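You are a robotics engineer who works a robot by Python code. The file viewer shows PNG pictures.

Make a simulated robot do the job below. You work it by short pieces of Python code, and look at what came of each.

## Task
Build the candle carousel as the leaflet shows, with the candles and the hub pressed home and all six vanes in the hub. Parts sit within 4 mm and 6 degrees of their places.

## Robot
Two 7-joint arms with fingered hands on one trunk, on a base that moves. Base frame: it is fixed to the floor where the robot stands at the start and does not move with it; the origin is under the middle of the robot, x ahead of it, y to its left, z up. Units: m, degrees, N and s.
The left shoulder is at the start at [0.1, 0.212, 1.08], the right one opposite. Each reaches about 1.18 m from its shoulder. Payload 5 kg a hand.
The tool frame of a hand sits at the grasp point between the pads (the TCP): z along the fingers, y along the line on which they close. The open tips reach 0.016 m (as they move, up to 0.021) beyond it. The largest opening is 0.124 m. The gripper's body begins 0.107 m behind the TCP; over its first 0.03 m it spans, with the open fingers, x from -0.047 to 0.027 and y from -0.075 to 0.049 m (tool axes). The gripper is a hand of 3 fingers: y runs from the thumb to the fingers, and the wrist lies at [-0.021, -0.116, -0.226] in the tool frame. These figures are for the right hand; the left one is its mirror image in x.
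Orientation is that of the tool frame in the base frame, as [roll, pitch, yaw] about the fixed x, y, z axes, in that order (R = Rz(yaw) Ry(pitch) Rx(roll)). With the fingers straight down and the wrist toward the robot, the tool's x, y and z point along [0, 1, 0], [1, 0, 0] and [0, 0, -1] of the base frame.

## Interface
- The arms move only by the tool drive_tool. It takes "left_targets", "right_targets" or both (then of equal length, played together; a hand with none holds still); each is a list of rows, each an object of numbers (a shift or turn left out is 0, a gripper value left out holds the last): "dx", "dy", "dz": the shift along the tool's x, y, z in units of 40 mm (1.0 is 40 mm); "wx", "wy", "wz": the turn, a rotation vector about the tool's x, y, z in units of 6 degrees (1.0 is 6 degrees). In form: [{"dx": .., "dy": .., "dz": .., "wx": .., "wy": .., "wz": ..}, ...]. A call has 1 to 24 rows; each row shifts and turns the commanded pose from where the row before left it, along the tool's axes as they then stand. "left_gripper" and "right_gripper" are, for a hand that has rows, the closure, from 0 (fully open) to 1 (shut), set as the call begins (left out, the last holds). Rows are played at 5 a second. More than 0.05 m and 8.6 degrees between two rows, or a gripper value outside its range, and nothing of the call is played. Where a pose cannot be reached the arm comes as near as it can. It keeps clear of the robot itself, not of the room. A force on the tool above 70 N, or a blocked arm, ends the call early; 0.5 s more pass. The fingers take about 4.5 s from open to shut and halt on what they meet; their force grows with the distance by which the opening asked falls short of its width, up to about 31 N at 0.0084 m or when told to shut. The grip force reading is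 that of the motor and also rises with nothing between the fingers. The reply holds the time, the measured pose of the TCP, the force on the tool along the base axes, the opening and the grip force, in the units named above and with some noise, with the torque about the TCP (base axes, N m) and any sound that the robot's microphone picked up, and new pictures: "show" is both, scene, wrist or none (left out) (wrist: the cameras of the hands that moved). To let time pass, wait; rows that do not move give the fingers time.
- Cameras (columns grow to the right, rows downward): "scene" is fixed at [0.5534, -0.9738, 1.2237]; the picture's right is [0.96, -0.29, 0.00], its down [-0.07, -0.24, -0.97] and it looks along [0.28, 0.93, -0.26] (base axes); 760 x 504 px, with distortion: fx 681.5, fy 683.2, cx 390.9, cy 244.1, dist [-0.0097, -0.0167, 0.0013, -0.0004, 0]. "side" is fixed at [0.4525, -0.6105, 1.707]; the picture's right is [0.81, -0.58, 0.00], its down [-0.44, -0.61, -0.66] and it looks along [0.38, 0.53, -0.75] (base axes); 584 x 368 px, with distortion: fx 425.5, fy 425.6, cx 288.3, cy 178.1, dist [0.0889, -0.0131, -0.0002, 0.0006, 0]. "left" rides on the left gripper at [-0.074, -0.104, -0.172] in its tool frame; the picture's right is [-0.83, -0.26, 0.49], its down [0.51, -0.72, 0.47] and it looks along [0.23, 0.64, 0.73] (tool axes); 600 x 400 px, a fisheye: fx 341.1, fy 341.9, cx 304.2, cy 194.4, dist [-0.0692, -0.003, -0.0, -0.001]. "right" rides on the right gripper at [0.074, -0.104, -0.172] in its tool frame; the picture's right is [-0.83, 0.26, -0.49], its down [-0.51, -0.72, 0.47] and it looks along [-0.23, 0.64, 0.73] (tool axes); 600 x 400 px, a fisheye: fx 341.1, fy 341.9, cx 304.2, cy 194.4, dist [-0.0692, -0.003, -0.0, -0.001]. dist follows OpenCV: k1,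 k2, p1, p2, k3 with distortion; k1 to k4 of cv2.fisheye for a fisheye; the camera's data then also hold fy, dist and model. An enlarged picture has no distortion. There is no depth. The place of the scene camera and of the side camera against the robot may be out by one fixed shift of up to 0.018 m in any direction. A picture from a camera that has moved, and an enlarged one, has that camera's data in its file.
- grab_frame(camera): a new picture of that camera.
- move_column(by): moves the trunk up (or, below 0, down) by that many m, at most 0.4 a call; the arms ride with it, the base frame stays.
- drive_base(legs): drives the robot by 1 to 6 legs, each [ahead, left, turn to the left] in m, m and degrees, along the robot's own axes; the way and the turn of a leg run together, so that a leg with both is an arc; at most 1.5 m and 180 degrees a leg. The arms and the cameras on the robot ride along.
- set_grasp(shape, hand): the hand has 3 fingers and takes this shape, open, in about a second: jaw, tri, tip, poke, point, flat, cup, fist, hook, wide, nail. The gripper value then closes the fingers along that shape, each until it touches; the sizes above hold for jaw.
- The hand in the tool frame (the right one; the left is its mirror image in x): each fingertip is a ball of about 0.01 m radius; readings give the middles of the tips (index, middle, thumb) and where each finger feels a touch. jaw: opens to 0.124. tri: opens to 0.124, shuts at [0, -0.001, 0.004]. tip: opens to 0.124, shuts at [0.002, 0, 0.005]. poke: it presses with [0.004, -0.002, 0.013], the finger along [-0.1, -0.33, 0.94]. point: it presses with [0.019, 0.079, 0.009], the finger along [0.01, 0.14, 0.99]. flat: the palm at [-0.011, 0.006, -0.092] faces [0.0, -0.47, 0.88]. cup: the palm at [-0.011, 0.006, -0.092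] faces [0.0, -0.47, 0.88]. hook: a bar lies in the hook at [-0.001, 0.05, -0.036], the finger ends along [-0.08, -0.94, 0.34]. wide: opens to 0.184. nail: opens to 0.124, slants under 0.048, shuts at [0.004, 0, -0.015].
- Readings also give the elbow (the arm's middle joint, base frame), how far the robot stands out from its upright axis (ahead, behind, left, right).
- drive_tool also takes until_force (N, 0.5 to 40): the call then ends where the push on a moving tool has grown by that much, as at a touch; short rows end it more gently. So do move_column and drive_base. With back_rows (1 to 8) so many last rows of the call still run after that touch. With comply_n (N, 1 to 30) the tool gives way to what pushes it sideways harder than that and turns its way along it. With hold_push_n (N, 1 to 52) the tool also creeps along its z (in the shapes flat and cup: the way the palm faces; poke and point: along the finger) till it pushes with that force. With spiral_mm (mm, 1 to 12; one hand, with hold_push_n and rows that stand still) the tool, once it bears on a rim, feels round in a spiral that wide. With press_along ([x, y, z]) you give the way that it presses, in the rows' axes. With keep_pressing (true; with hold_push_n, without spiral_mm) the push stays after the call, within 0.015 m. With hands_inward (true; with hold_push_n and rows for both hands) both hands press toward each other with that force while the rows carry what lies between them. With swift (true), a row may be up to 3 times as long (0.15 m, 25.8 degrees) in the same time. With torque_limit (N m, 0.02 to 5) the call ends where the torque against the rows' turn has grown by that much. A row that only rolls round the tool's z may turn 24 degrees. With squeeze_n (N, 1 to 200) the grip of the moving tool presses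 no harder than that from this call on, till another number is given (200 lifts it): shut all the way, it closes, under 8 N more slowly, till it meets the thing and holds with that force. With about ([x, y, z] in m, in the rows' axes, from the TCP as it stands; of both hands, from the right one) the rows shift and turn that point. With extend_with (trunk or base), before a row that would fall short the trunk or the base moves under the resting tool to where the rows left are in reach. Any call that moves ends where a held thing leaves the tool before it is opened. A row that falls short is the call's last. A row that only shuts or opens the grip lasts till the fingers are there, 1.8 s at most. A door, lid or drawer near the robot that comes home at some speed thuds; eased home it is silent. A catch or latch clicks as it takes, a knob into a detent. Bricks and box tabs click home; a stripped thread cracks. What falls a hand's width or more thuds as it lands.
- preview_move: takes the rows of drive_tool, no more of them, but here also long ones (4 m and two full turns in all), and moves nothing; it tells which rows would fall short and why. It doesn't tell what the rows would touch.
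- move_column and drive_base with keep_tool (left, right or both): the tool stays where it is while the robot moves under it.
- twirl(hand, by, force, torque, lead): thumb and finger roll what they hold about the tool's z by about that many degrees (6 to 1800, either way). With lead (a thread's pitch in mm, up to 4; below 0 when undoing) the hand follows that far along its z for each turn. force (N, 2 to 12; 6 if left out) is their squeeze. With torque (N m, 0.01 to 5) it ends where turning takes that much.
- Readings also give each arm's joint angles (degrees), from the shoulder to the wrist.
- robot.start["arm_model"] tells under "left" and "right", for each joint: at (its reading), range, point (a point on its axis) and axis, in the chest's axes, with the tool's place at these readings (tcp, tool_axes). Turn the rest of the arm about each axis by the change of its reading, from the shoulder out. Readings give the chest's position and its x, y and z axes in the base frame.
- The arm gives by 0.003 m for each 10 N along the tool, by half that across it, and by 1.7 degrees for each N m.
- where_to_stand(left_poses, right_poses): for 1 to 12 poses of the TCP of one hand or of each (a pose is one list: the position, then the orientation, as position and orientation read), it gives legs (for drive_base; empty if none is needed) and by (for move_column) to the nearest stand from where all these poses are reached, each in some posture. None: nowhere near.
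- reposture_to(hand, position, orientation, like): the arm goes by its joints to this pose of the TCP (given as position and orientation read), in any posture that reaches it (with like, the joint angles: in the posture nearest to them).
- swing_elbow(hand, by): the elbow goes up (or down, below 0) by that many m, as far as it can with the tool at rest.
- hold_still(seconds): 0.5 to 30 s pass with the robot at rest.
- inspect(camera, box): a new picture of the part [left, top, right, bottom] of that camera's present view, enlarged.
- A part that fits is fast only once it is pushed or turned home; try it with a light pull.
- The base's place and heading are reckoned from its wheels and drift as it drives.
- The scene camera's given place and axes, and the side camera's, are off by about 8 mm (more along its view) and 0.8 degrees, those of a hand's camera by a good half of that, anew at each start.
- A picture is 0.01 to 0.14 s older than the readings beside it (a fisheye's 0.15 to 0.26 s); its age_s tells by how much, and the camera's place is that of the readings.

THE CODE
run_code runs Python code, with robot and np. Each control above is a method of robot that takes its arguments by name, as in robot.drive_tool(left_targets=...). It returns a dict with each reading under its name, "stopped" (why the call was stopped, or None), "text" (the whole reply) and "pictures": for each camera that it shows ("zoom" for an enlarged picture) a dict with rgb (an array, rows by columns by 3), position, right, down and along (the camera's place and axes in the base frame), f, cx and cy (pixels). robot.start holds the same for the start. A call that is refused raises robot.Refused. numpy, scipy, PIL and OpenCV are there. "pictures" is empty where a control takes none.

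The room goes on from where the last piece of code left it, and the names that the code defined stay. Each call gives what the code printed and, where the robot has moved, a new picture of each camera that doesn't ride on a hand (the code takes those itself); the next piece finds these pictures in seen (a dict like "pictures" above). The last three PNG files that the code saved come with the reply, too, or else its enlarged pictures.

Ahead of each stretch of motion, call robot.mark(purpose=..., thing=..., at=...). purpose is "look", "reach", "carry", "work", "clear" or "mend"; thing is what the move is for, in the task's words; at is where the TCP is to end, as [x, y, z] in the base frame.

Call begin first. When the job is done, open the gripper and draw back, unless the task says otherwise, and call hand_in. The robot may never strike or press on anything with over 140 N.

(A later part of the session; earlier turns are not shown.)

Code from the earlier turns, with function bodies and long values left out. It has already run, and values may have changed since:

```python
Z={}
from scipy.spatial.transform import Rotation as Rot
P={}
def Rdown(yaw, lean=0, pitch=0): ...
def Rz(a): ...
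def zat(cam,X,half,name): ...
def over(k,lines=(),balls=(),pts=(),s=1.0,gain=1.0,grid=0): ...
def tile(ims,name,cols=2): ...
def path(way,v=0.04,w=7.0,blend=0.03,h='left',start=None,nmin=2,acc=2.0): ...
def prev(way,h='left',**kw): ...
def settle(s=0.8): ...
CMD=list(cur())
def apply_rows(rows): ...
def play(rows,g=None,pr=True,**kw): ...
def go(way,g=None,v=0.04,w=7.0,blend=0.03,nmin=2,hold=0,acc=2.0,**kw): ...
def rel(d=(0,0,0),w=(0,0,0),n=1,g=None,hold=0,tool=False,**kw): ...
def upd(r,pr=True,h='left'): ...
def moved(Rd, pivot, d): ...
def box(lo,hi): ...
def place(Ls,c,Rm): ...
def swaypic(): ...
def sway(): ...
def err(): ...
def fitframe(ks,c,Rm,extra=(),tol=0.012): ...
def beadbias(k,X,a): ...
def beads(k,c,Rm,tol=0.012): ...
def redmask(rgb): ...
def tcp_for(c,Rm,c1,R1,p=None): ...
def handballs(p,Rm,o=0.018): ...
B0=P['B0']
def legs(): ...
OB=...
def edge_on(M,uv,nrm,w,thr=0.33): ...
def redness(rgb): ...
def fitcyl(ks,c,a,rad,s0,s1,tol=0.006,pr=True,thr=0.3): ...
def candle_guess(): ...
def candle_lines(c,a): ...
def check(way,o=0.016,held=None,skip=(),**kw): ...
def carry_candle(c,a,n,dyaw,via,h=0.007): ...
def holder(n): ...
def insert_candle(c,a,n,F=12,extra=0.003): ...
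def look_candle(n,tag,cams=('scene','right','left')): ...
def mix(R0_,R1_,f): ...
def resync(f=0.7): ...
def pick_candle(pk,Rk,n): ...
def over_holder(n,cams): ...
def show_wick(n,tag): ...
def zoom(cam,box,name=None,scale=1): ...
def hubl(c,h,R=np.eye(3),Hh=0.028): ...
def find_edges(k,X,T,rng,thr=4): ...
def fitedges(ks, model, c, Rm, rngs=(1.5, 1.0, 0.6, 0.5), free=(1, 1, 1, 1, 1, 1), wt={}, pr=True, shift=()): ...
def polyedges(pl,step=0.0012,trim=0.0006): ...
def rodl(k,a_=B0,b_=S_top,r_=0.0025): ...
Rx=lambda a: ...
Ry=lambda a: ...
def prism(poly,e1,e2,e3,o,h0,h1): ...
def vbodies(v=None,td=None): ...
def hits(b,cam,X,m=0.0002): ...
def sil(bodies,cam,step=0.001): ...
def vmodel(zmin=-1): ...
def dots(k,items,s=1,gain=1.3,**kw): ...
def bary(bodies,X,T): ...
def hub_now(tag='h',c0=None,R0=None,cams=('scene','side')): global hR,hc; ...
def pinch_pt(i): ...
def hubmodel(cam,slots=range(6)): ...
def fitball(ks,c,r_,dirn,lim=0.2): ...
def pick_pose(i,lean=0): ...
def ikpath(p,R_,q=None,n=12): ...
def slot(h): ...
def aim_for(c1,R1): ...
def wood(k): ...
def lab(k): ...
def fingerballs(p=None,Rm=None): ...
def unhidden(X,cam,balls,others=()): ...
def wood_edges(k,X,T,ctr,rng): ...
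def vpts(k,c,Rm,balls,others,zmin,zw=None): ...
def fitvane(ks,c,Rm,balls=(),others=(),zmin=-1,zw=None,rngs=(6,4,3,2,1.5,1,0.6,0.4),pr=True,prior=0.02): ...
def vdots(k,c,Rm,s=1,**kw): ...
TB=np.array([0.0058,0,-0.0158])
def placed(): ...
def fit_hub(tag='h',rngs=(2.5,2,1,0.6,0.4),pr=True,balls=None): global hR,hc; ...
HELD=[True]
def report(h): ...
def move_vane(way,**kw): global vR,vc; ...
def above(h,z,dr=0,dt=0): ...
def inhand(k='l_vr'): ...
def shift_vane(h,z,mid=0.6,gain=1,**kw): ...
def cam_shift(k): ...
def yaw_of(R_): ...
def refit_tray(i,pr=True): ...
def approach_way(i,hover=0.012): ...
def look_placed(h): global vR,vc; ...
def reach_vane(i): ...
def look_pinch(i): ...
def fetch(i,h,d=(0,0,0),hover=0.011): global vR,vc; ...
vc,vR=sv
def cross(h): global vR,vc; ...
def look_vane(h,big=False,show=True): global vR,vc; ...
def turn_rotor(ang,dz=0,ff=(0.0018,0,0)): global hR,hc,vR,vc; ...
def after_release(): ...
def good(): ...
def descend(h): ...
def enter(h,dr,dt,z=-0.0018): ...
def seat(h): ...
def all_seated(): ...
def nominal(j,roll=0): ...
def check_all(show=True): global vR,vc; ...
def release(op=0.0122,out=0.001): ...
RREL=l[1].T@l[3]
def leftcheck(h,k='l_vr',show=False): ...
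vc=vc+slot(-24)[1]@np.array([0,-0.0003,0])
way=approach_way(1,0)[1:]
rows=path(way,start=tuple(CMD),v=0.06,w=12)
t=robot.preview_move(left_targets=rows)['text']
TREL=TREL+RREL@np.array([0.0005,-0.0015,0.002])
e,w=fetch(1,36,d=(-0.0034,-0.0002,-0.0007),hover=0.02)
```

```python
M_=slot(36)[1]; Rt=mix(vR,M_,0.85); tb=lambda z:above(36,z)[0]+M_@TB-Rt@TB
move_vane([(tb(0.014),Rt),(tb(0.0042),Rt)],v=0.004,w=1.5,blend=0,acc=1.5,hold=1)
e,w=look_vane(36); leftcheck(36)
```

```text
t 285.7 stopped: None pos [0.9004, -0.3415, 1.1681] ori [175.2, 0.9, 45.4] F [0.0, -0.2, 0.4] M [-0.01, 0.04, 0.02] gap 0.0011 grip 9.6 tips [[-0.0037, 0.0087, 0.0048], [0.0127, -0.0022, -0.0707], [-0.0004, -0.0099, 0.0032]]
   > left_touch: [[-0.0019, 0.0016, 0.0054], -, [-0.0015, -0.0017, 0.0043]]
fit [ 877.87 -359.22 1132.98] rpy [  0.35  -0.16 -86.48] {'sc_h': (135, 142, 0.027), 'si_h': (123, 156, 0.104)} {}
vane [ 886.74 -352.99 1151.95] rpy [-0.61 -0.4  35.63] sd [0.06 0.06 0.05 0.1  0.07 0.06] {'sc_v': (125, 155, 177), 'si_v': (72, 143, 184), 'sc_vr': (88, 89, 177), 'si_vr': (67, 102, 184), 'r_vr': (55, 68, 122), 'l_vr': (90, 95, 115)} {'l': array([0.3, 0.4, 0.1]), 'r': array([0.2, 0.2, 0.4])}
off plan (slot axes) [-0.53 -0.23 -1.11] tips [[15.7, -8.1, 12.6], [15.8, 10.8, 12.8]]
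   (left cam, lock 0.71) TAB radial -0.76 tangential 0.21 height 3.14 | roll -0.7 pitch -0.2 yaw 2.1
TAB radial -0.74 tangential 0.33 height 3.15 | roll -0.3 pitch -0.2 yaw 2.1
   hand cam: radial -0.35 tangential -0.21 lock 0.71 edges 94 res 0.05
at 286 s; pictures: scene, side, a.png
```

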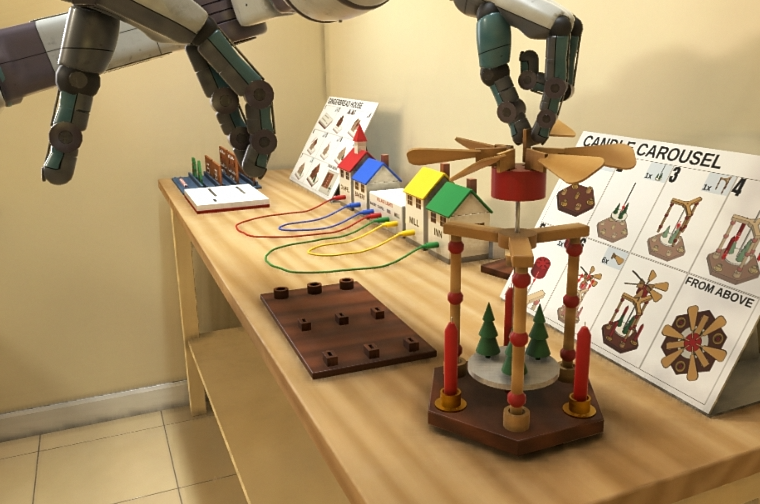

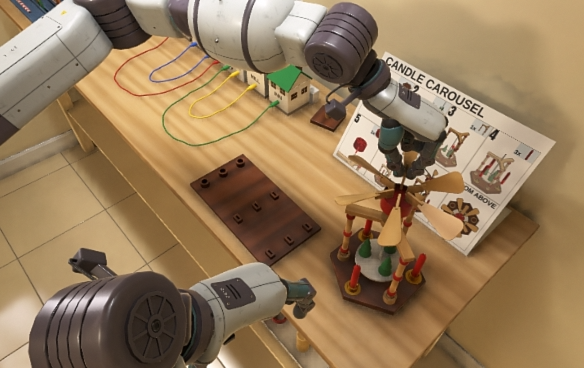

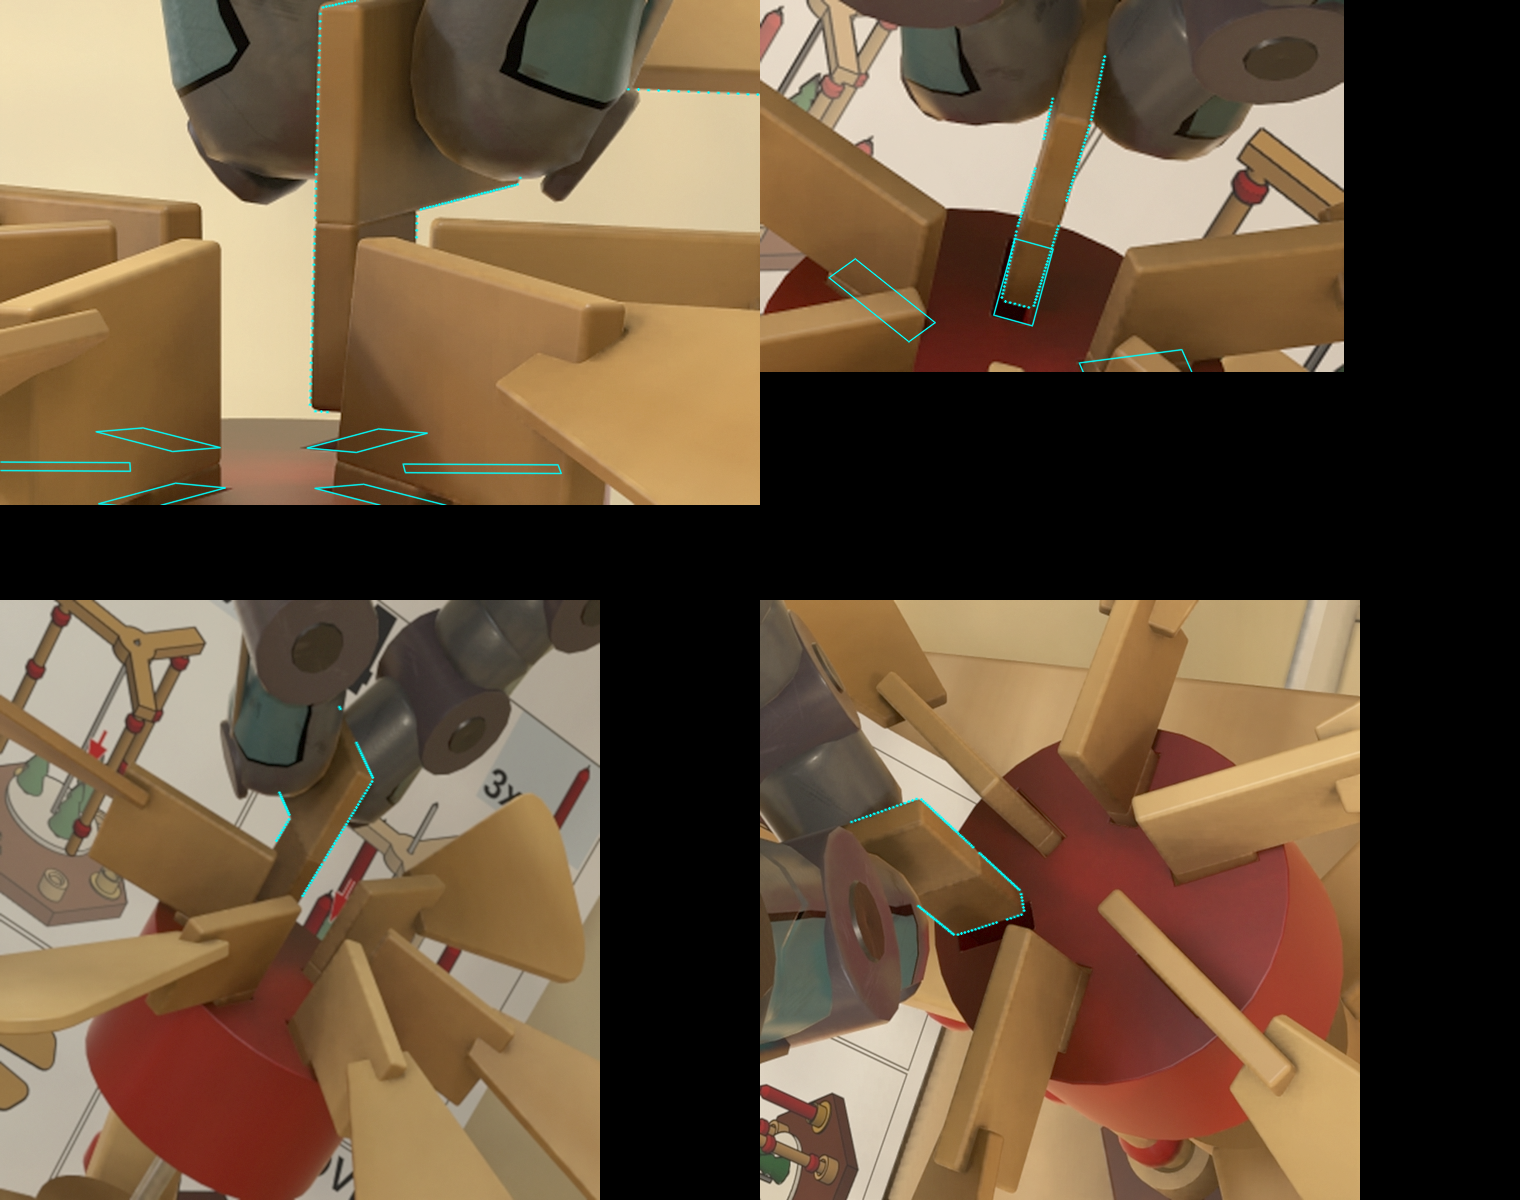

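```python
hc=np.array([0.87772,-0.35933,1.13299]); hR=Rot.from_euler('xyz',[0.49,-0.25,-84.5],degrees=True).as_matrix()
_fit_hub=fit_hub
def fit_hub(tag='h',rngs=(2,1,0.6,0.4),pr=True,balls=None):
    global hc,hR
    ks=[zat(c_,hc-[0,0,0.008],0.036,tag) for c_ in('scene','side')]; B=fingerballs(); O=placed()+([(vc,vR)] if HELD[0] else []); c0,R0=hc,hR
    def m(cam):
        X,T=hubmodel(cam,slots=()); ok=unhidden(c0+X@R0.T,c0+R0@cam,B,O); return X[ok],T[ok]
    hc,hR=fitedges(ks,m,hc,hR,rngs=rngs,pr=pr,free=(1,1,1,0,0,0)); return ks,m
e,w=look_vane(36); leftcheck(36)
```

```text
fit [ 877.77 -359.28 1132.99] rpy [  0.49  -0.25 -84.5 ] {'sc_h': (138, 141, 0.022), 'si_h': (94, 106, 0.097)} {}
vane [ 886.78 -352.96 1151.94] rpy [-0.63 -0.41 35.65] sd [0.06 0.06 0.05 0.09 0.07 0.06] {'sc_v': (126, 156, 177), 'si_v': (83, 144, 184), 'sc_vr': (89, 93, 177), 'si_vr': (60, 102, 184), 'r_vr': (58, 69, 123), 'l_vr': (92, 96, 116)} {'l': array([0.3, 0.4, 0.1]), 'r': array([0.2, 0.2, 0.4])}
off plan (slot axes) [ 0.06 -0.   -0.  ] tips [[15.7, -8.1, 12.6], [15.7, 10.8, 12.8]]
   (left cam, lock 0.82) TAB radial -0.70 tangential -0.44 height 3.13 | roll -0.6 pitch -0.1 yaw 0.1
TAB radial -0.57 tangential -0.27 height 3.11 | roll -0.2 pitch -0.1 yaw 0.1
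   hand cam: radial -0.31 tangential -0.86 lock 0.82 edges 94 res 0.05
at 286 s; pictures: a.png
```

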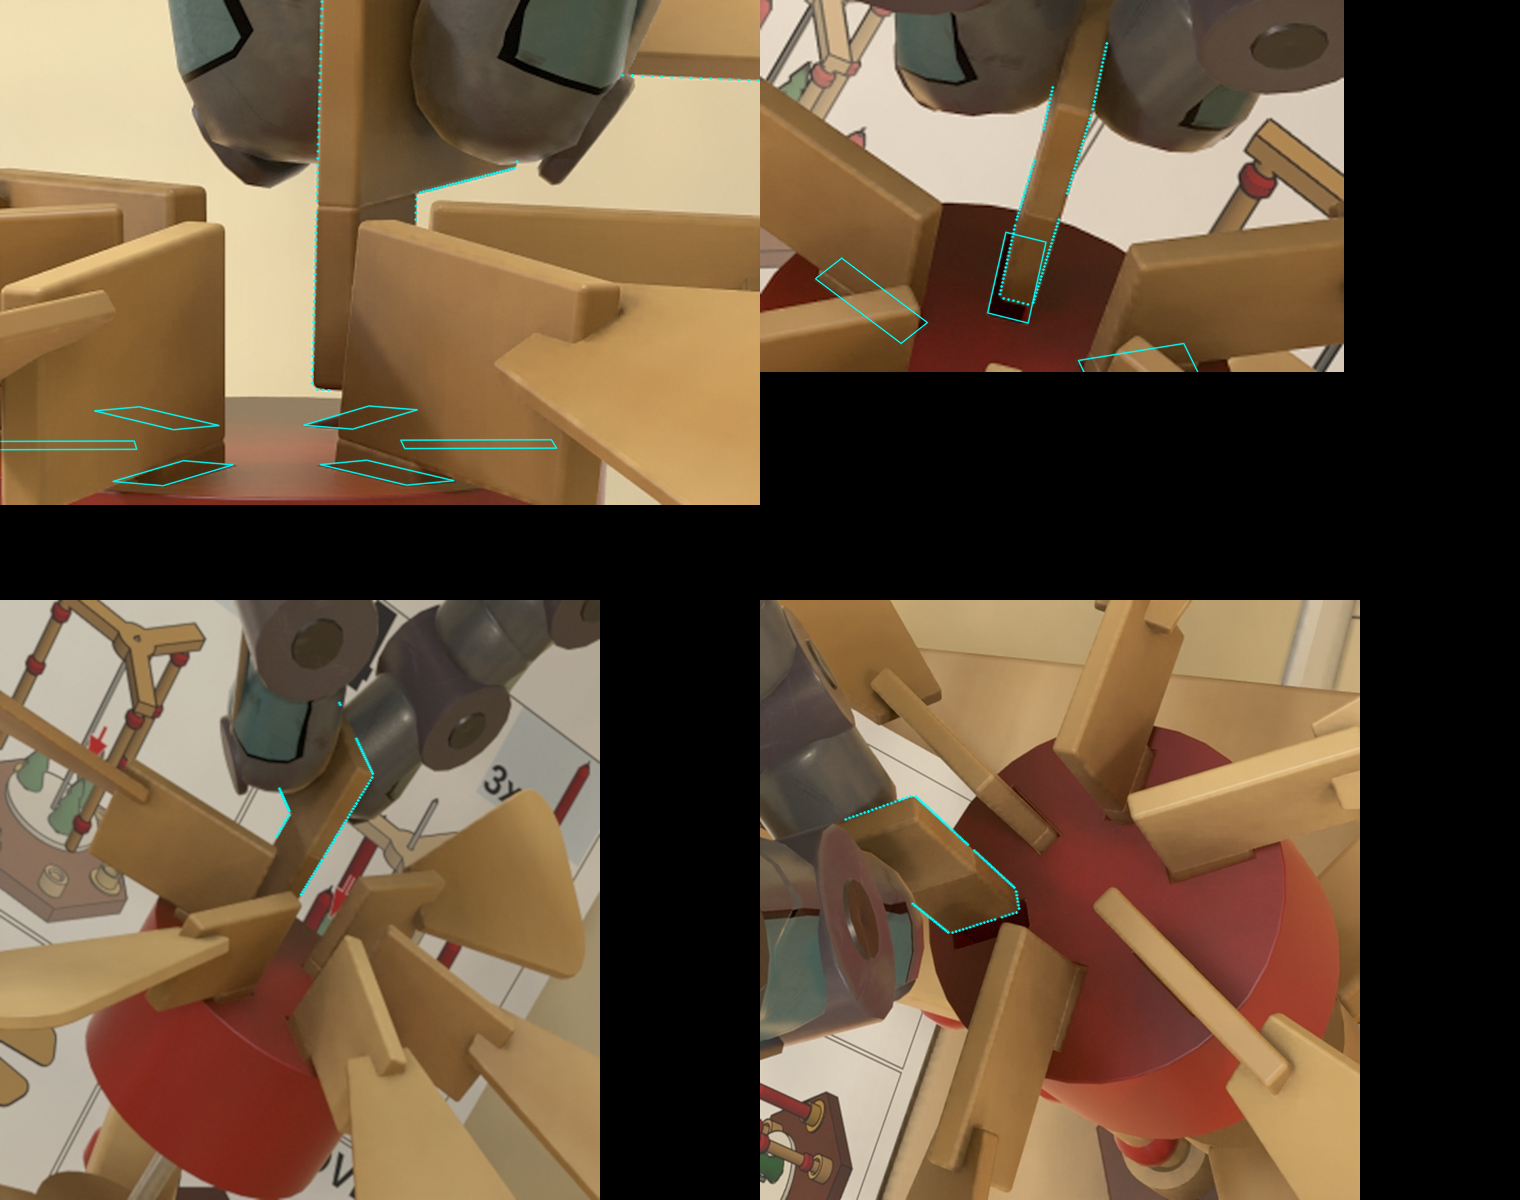

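```python
M=slot(36)[1]
move_vane([(vc+M@[0.00062,0.00038,-0.0018],vR)],v=0.002,acc=1,hold=1,pr=False)
e,w=look_vane(36); el=leftcheck(36)
if np.abs(e[:2]).max()<0.00045:
    e,w=enter(36,-(e[0]-0.0001)*0.6,-(e[1]-0.00015)*0.6,z=-0.002)
    if e[2]<-0.0009 and np.abs(w).max()<3:
        shift_vane(36,-0.0146,gain=0,v=0.003); e,w=look_vane(36)
```

```text
fit [ 877.76 -359.29 1132.99] rpy [  0.49  -0.25 -84.5 ] {'sc_h': (136, 140, 0.021), 'si_h': (96, 105, 0.102)} {}
vane [ 887.   -352.   1149.95] rpy [-0.75 -0.27 35.58] sd [0.06 0.06 0.07 0.1  0.08 0.06] {'sc_v': (103, 123, 154), 'si_v': (68, 136, 178), 'sc_vr': (49, 61, 154), 'si_vr': (52, 108, 178), 'r_vr': (57, 68, 125), 'l_vr': (91, 98, 118)} {'l': array([0.7, 0.3, 0.3]), 'r': array([ 0.2, -0. ,  0.5])}
off plan (slot axes) [ 0.07  0.24 -0.21] tips [[16.4, -9.1, 11.9], [16.5, 9.8, 12.1]]
   (left cam, lock 0.83) TAB radial -0.12 tangential 0.18 height 1.15 | roll -0.5 pitch 0.1 yaw 0.1
TAB radial 0.13 tangential 0.36 height 1.10 | roll -0.3 pitch 0.0 yaw 0.1
   hand cam: radial 0.33 tangential -0.40 lock 0.83 edges 94 res 0.05
t 287.4 stopped: None pos [0.9014, -0.3424, 1.163] ori [175.2, 0.8, 45.4] F [-0.1, 0.7, -0.4] M [0.02, -0.02, -0.01] gap 0.0011 grip 9.8 tips [[-0.0037, 0.0087, 0.0048], [0.0127, -0.0022, -0.0707], [-0.0004, -0.0099, 0.0032]]
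   > left_touch: [[-0.0013, 0.0019, 0.0055], -, [-0.0018, -0.0012, 0.004]]
fit [ 877.86 -359.22 1132.97] rpy [  0.49  -0.25 -84.5 ] {'sc_h': (137, 141, 0.022), 'si_h': (85, 103, 0.089)} {}
vane [ 888.03 -352.6  1147.  ] rpy [-0.65 -0.06 35.6 ] sd [0.07 0.07 0.06 0.11 0.08 0.06] {'sc_v': (102, 109, 129), 'si_v': (59, 114, 148), 'sc_vr': (41, 44, 129), 'si_vr': (47, 77, 148), 'r_vr': (51, 55, 112), 'l_vr': (69, 77, 87)} {'l': array([-0. , -0.2,  0.1]), 'r': array([0.2, 0.3, 0.6])}
off plan (slot axes) [ 0.44 -0.91  0.12] tips [[15.3, -8.9, 12.0], [15.4, 10.0, 12.1]]
   (left cam, lock 0.80) TAB radial 0.31 tangential -0.76 height -1.88 | roll -0.3 pitch 0.2 yaw 0.1
TAB radial 0.44 tangential -0.68 height -1.86 | roll -0.2 pitch 0.2 yaw 0.1
t 289.0 stopped: None pos [0.9021, -0.3413, 1.1512] ori [175.2, 0.8, 45.4] F [-0.1, -0.8, 0.0] M [-0.03, 0.0, -0.02] gap 0.0011 grip 9.8 tips [[-0.0037, 0.0087, 0.0048], [0.0127, -0.0022, -0.0707], [-0.0004, -0.0099, 0.0032]]
   > left_touch: [[-0.0022, 0.0021, 0.005], -, [-0.0028, -0.0003, 0.0037]]
fit [ 878.56 -358.89 1133.03] rpy [  0.49  -0.25 -84.5 ] {'sc_h': (134, 140, 0.043), 'si_h': (95, 105, 0.087)} {}
vane [ 888.06 -352.17 1135.  ] rpy [-0.81  0.34 35.49] sd [0.09 0.11 0.07 0.23 0.18 0.07] {'sc_v': (60, 60, 72), 'si_v': (50, 68, 110), 'sc_vr': (18, 18, 72), 'si_vr': (16, 31, 110), 'r_vr': (30, 30, 81), 'l_vr': (43, 47, 54)} {'l': array([0.6, 0.7, 0.3]), 'r': array([-0.3, -0.1, -0.6])}
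off plan (slot axes) [0.1  0.38 0.69] tips [[16.6, -8.7, 11.8], [16.6, 10.2, 12.0]]
   (left cam, lock 0.80) TAB radial -0.27 tangential -0.27 height -13.95 | roll -0.5 pitch 0.2 yaw 0.6
TAB radial -0.23 tangential -0.15 height -13.96 | roll -0.3 pitch 0.6 yaw -0.0
at 289 s; pictures: scene, side, a.png
```

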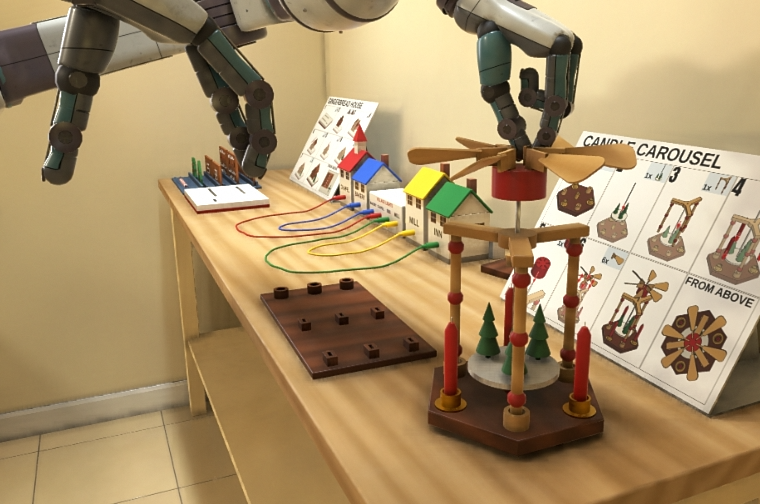

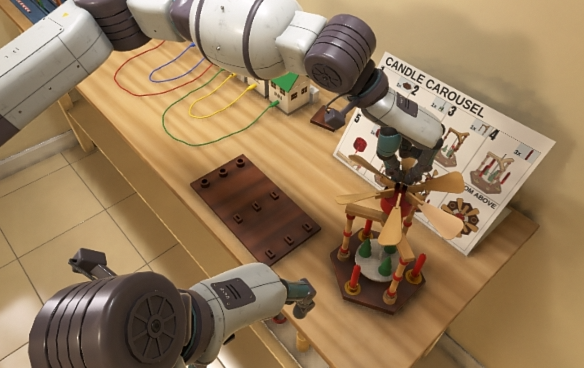

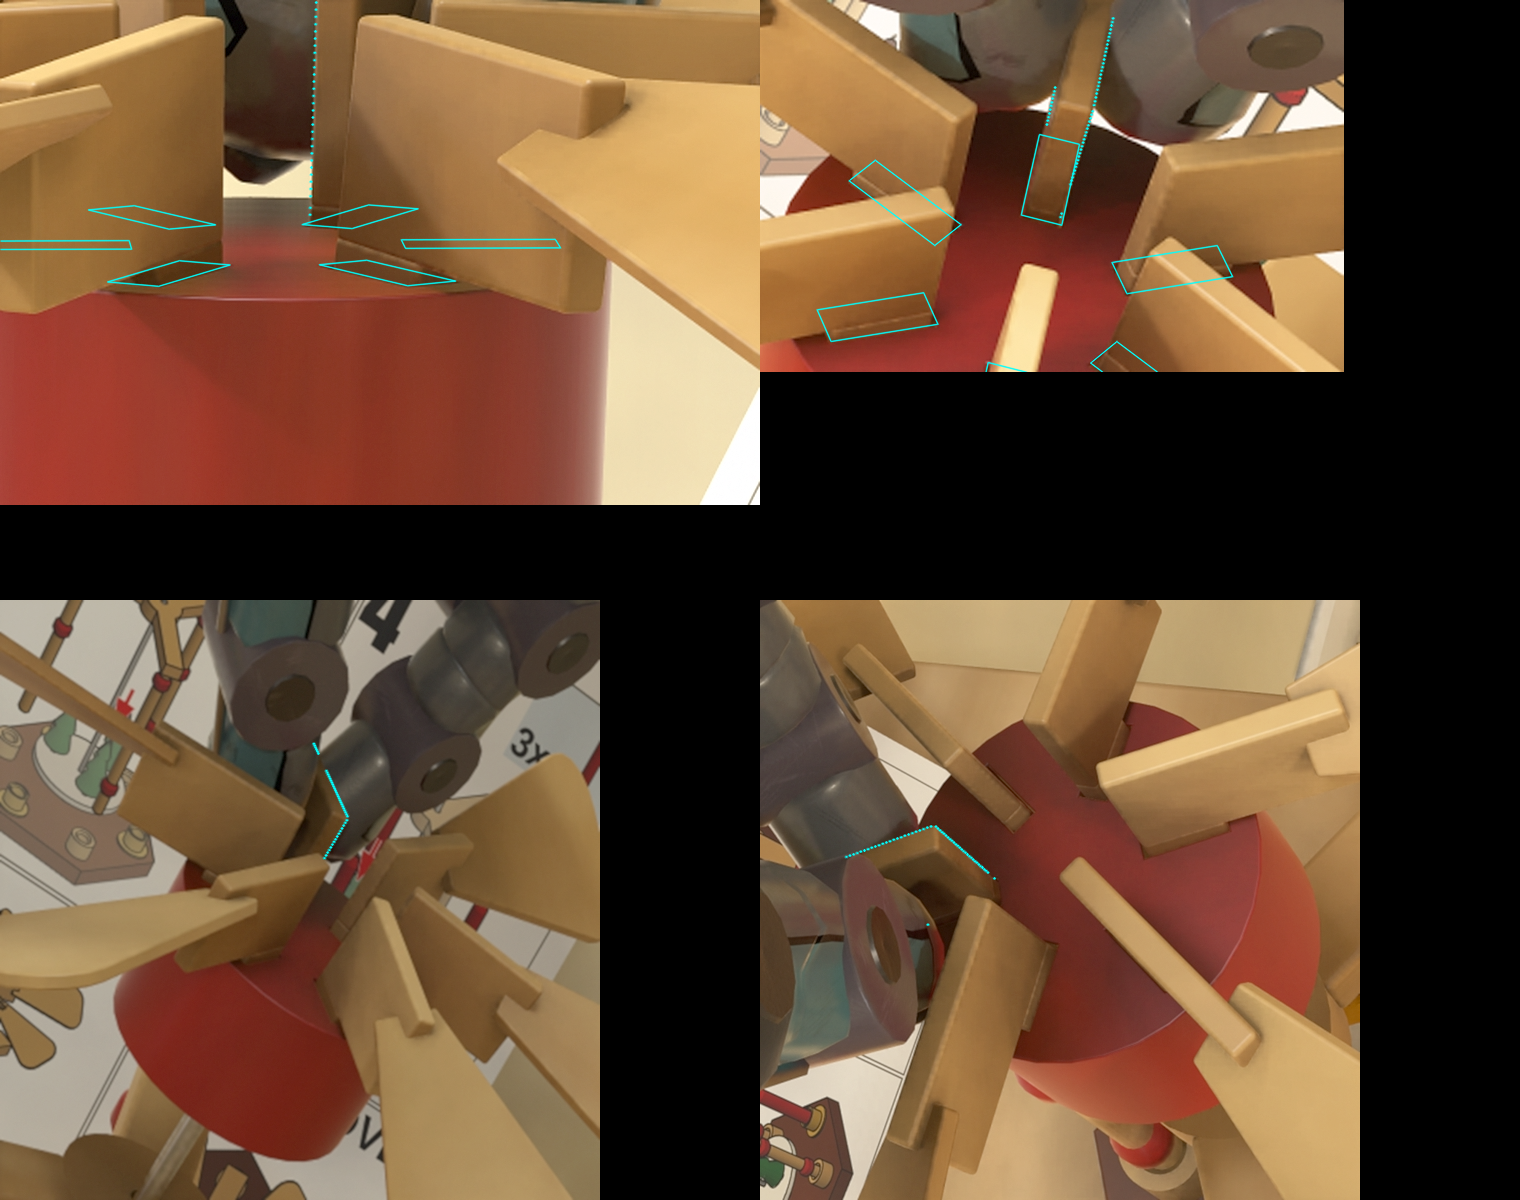

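```python
release(out=0.0015); after_release(); print(all_seated())
```

```text
t 291.1 stopped: None pos [0.9013, -0.3403, 1.1523] ori [175.2, 0.8, 45.4] F [1.1, 0.0, -0.5] M [0.06, 0.03, -0.01] gap 0.0142 grip 0.1 tips [[-0.0028, 0.0164, 0.005], [0.0131, -0.0044, -0.0583], [0.0005, -0.0166, 0.002]]
t 292.5 stopped: None pos [0.9036, -0.3406, 1.196] ori [175.2, 0.9, 45.4] F [0.4, -0.1, 0.3] M [0.03, 0.0, 0.0] gap 0.0143 grip 0.1 tips [[-0.0028, 0.0164, 0.005], [0.0124, -0.0054, -0.057], [0.0005, -0.0166, 0.002]]
fit [ 878.2  -358.07 1133.08] rpy [  0.49  -0.25 -84.5 ] {'sc_h': (132, 140, 0.022), 'si_h': (80, 104, 0.068)} {}
0 heading -84.9 inl 259 TAB radial -0.49 tangential -0.38 height -13.95 | roll -2.9 pitch 2.7 yaw -0.4
1 heading -144.7 inl 311 TAB radial -0.72 tangential -0.17 height -14.08 | roll 0.0 pitch 2.8 yaw -0.2
2 heading 155.0 inl 232 TAB radial -0.41 tangential -0.28 height -14.12 | roll -0.2 pitch 2.9 yaw -0.5
3 heading 95.1 inl 454 TAB radial -0.73 tangential 0.29 height -13.61 | roll -1.2 pitch 3.6 yaw -0.3
4 heading -24.4 inl 235 TAB radial -0.75 tangential -0.29 height -13.88 | roll -1.8 pitch 3.3 yaw 0.1
5 heading 35.3 inl 355 TAB radial -0.23 tangential 0.07 height -13.89 | roll 0.6 pitch 3.6 yaw -0.2
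True
at 293 s; pictures: scene, side, b.png
```

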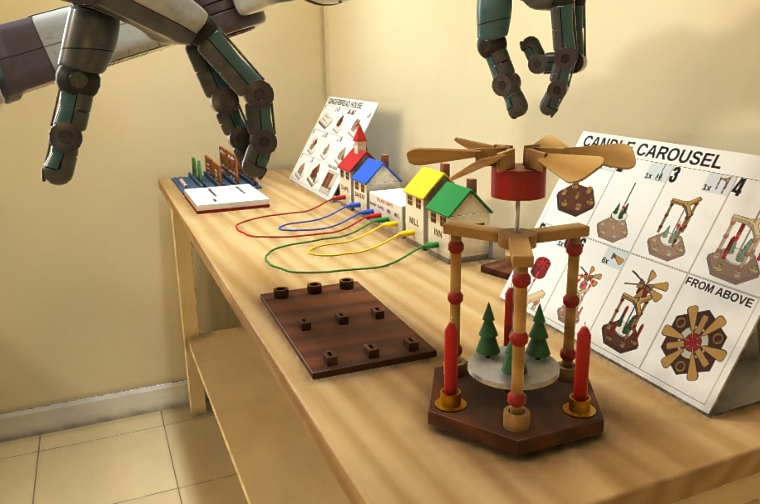

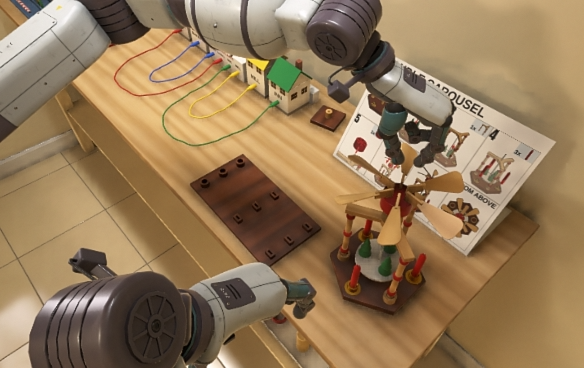

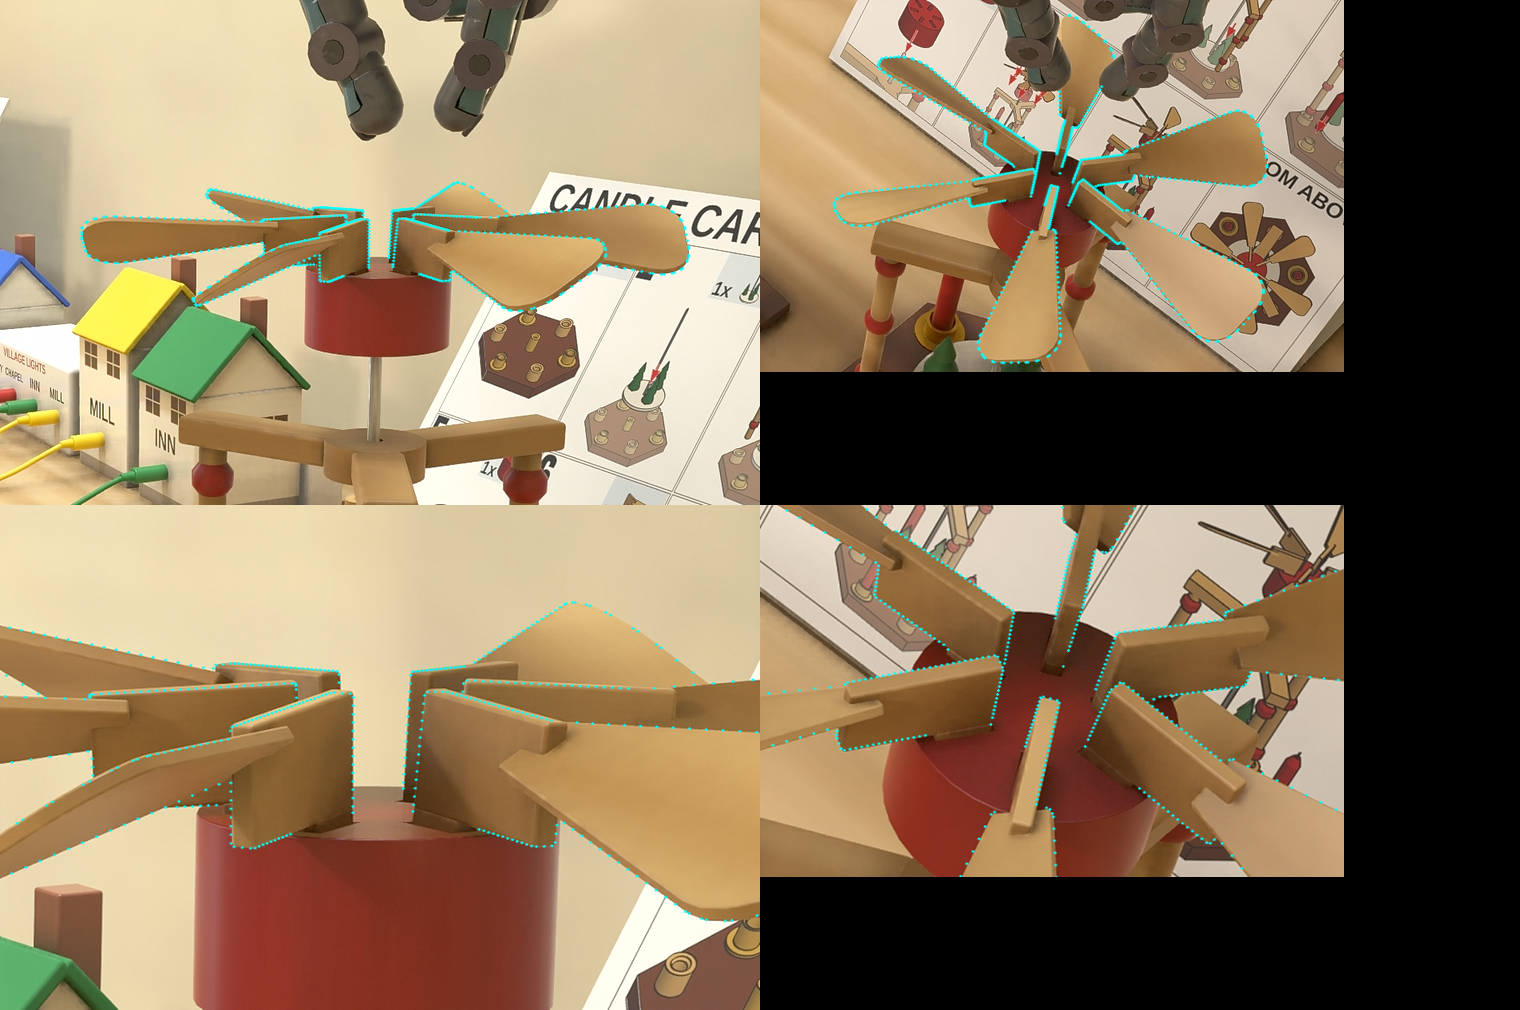

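```python
p0,R0=CMD; pe=np.array([0.72,-0.08,1.22])
way=[(p0+[-0.015,0.025,0.03],R0),(pe,Rdown(-35))]
assert check(way,o=0.03,blend=0.02)>10; prev(way)
robot.mark(purpose='clear',thing='candle carousel',at=[float(x) for x in pe])
go(way,g=0.0,v=0.025,blend=0.02,acc=3)
settle(1.0); fit_hub(); check_all(show=False)
ks=[zat('scene',B0+[0,0,0.11],0.17,'fin'),zat('side',B0+[0,0,0.13],0.17,'fin'),zat('scene',B0+[0,0,0.02],0.08,'finb'),zat('right',B0+[0,0,0.03],0.11,'finb')]
Z['sc_leaf2']=zoom('scene',[560,125,760,420]); Z['si_leaf2']=zoom('side',[325,45,560,260])
tile([over(k,gain=1.2,pts=[P[n]+[0,0,0.085] for n in('C1','C2','C3')],lines=sum([holder(n) for n in('C1','C2','C3')],[]) if 'finb' in k else []) for k in ks],'a.png')
tile([over('sc_leaf2',s=1.3),over('si_leaf2',s=1.8)],'b.png')
```

```text
clear {'frame': (117, 'thumb'), 'rod': (76, 'thumb'), 'leaflet': (265, 'fing'), 'candles': (205, 'thumb'), 'rhand': (193, 'cam'), 'hub': (48, 'thumb'), 'rotor': (26, 'thumb')} joint margin 18 elbow end [0.49 0.4  1.3 ]
11 every row is in reach
left fingertips at the last pose, as now bent (base frame): [[0.73, -0.092, 1.216], [0.722, -0.067, 1.278], [0.705, -0.07, 1.218]]
t 296.2 stopped: None pos [0.7182, -0.0832, 1.2227] ori [180.0, -0.1, 54.8] F [0.4, 0.4, -0.4] M [0.0, 0.01, 0.04] gap 0.1189 grip 0.0 tips [[0.0, 0.071, 0.0033], [0.0124, -0.0054, -0.057], [0.0, -0.0721, 0.0019]]
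fit [ 878.25 -357.99 1133.05] rpy [  0.49  -0.25 -84.5 ] {'sc_h': (135, 140, 0.025), 'si_h': (83, 104, 0.074)} {}
0 heading -84.9 inl 270 TAB radial -0.41 tangential -0.35 height -13.94 | roll -2.7 pitch 2.7 yaw -0.4
1 heading -144.7 inl 356 TAB radial -0.64 tangential -0.15 height -14.02 | roll -0.0 pitch 2.8 yaw -0.2
2 heading 154.9 inl 221 TAB radial -0.42 tangential -0.27 height -14.10 | roll -0.4 pitch 3.0 yaw -0.6
3 heading 95.3 inl 338 TAB radial -0.47 tangential -0.00 height -13.95 | roll -1.3 pitch 3.4 yaw -0.1
4 heading -24.5 inl 237 TAB radial -0.83 tangential -0.40 height -13.80 | roll -1.8 pitch 3.3 yaw 0.0
5 heading 35.4 inl 336 TAB radial -0.24 tangential 0.02 height -14.30 | roll 0.7 pitch 3.4 yaw -0.0
at 296 s; pictures: scene, side, a.png
```

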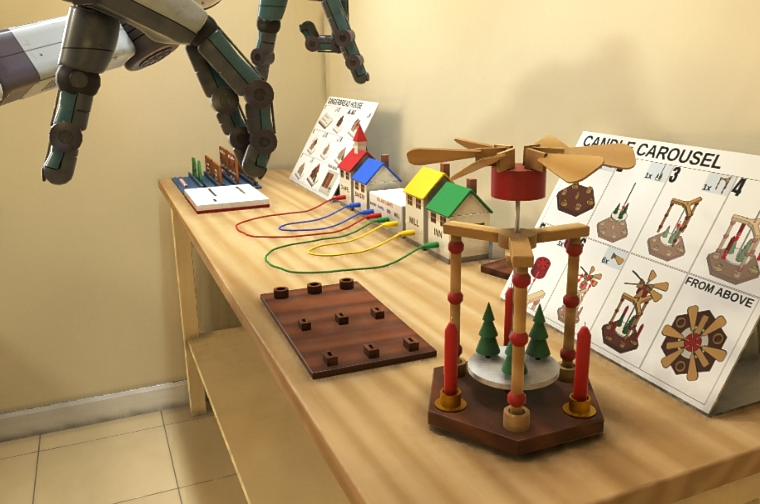

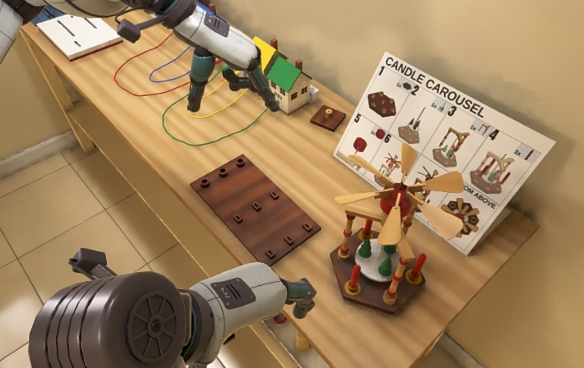

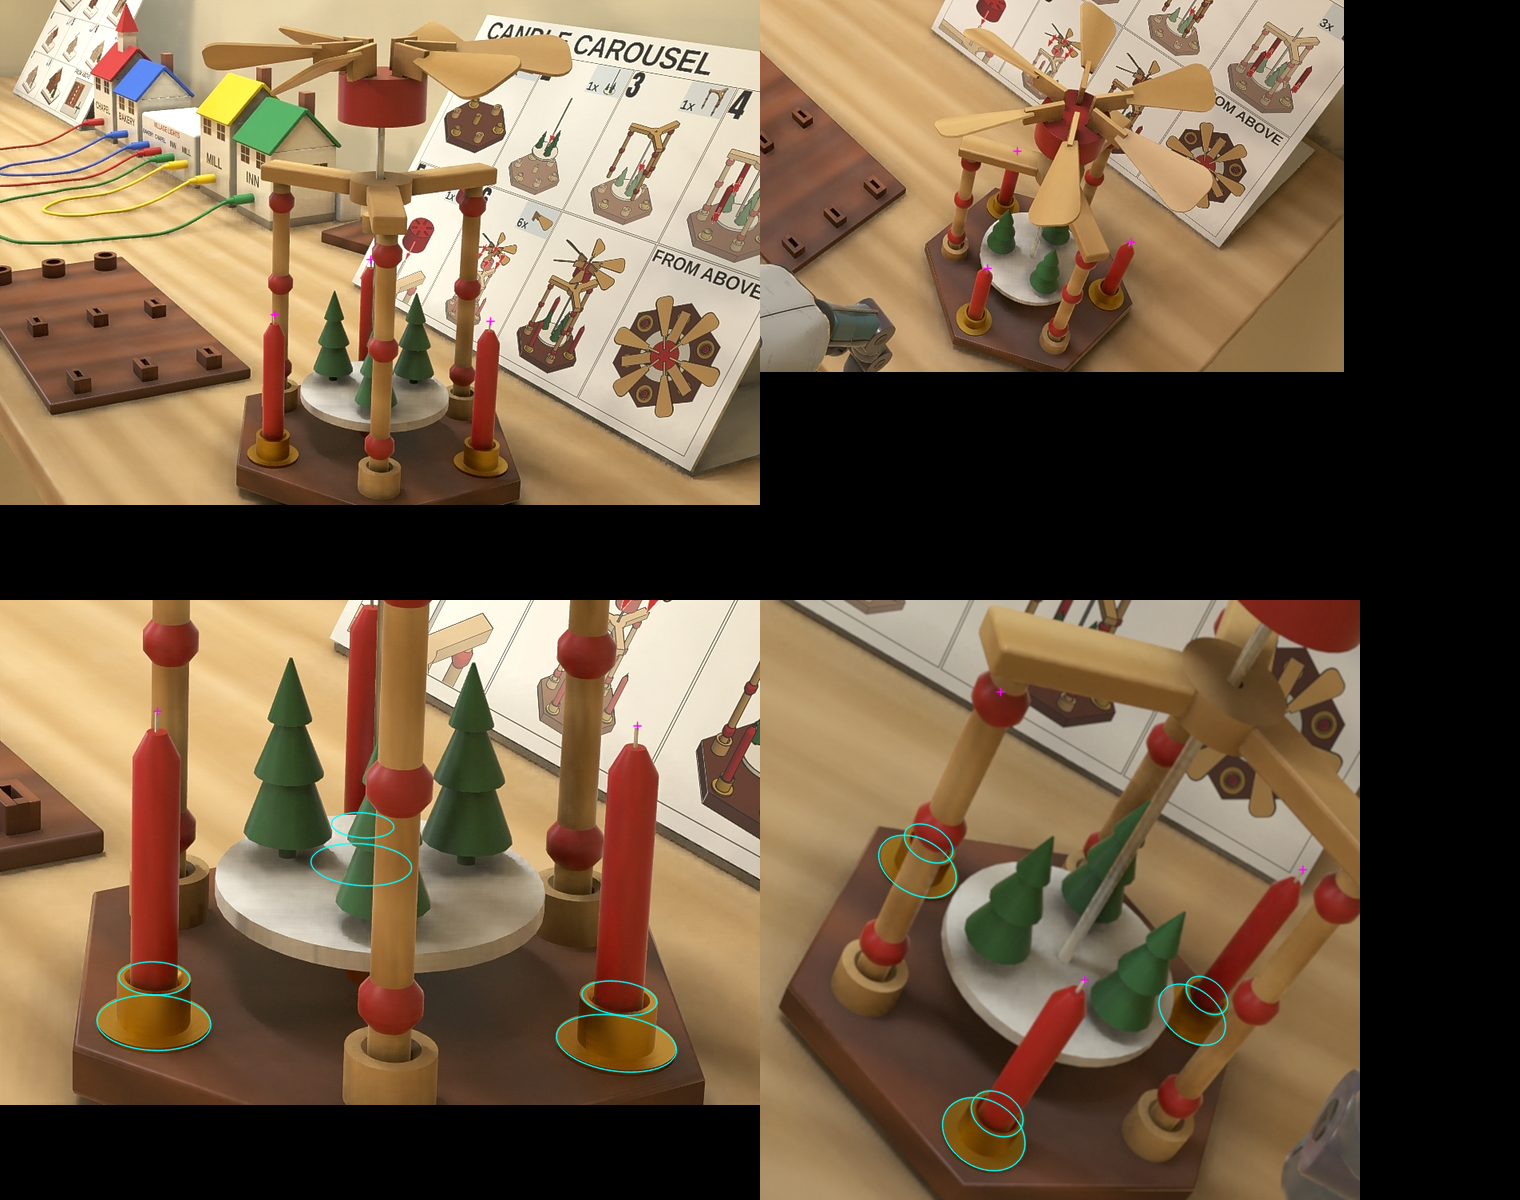

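```python
Z['sc_l4']=zoom('scene',[590,260,665,360]); Z['sc_l5']=zoom('scene',[695,190,760,290])
ims=[over('sc_l4'),over('sc_l5')]
F=OB['frame']; print(F[:,2].min(),F[:,2].max())
for c_ in('scene','side'):
    k=zat(c_,B0+[0,0,0.15],0.075,'ff'); L=[]
    for h in(6,126,246): L.append(np.array([B0[0],B0[1],1.063])+np.array([[0.02,-0.009,0],[0.087,-0.009,0],[0.087,0.009,0],[0.02,0.009,0]])@Rz(h).T)
    ims.append(over(k,lines=L,gain=1.2))
tile(ims,'c.png')
```

```text
0.9035663667284574 1.063
at 296 s; pictures: c.png
```

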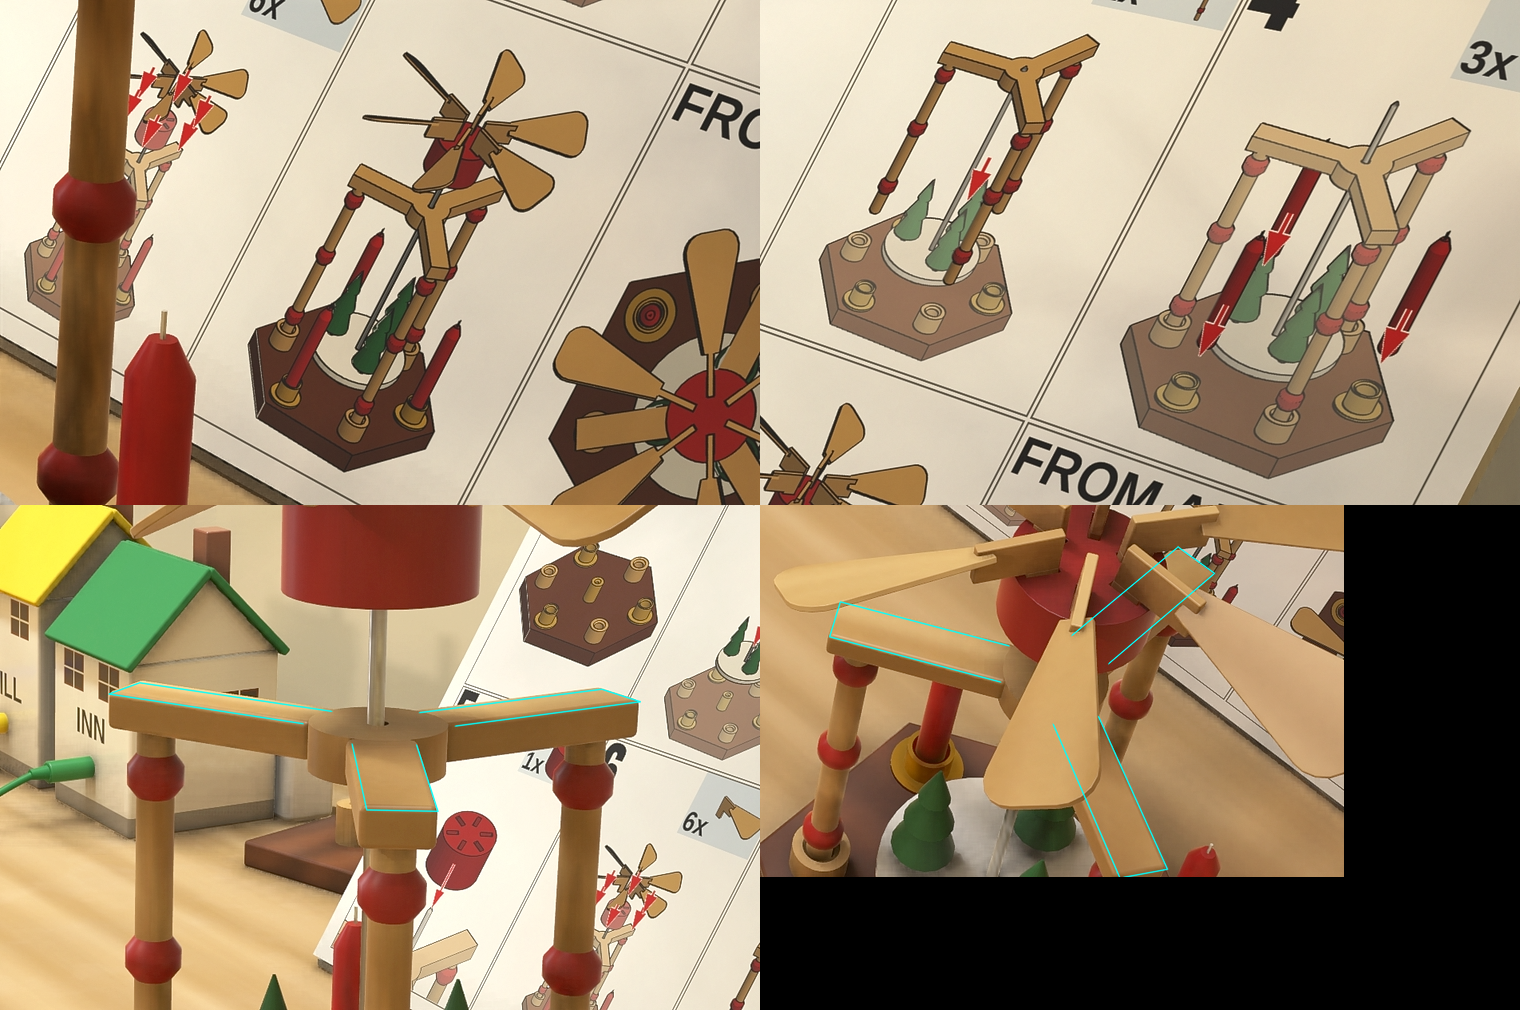

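Request:
hand_in()

```text
Handed in.
```

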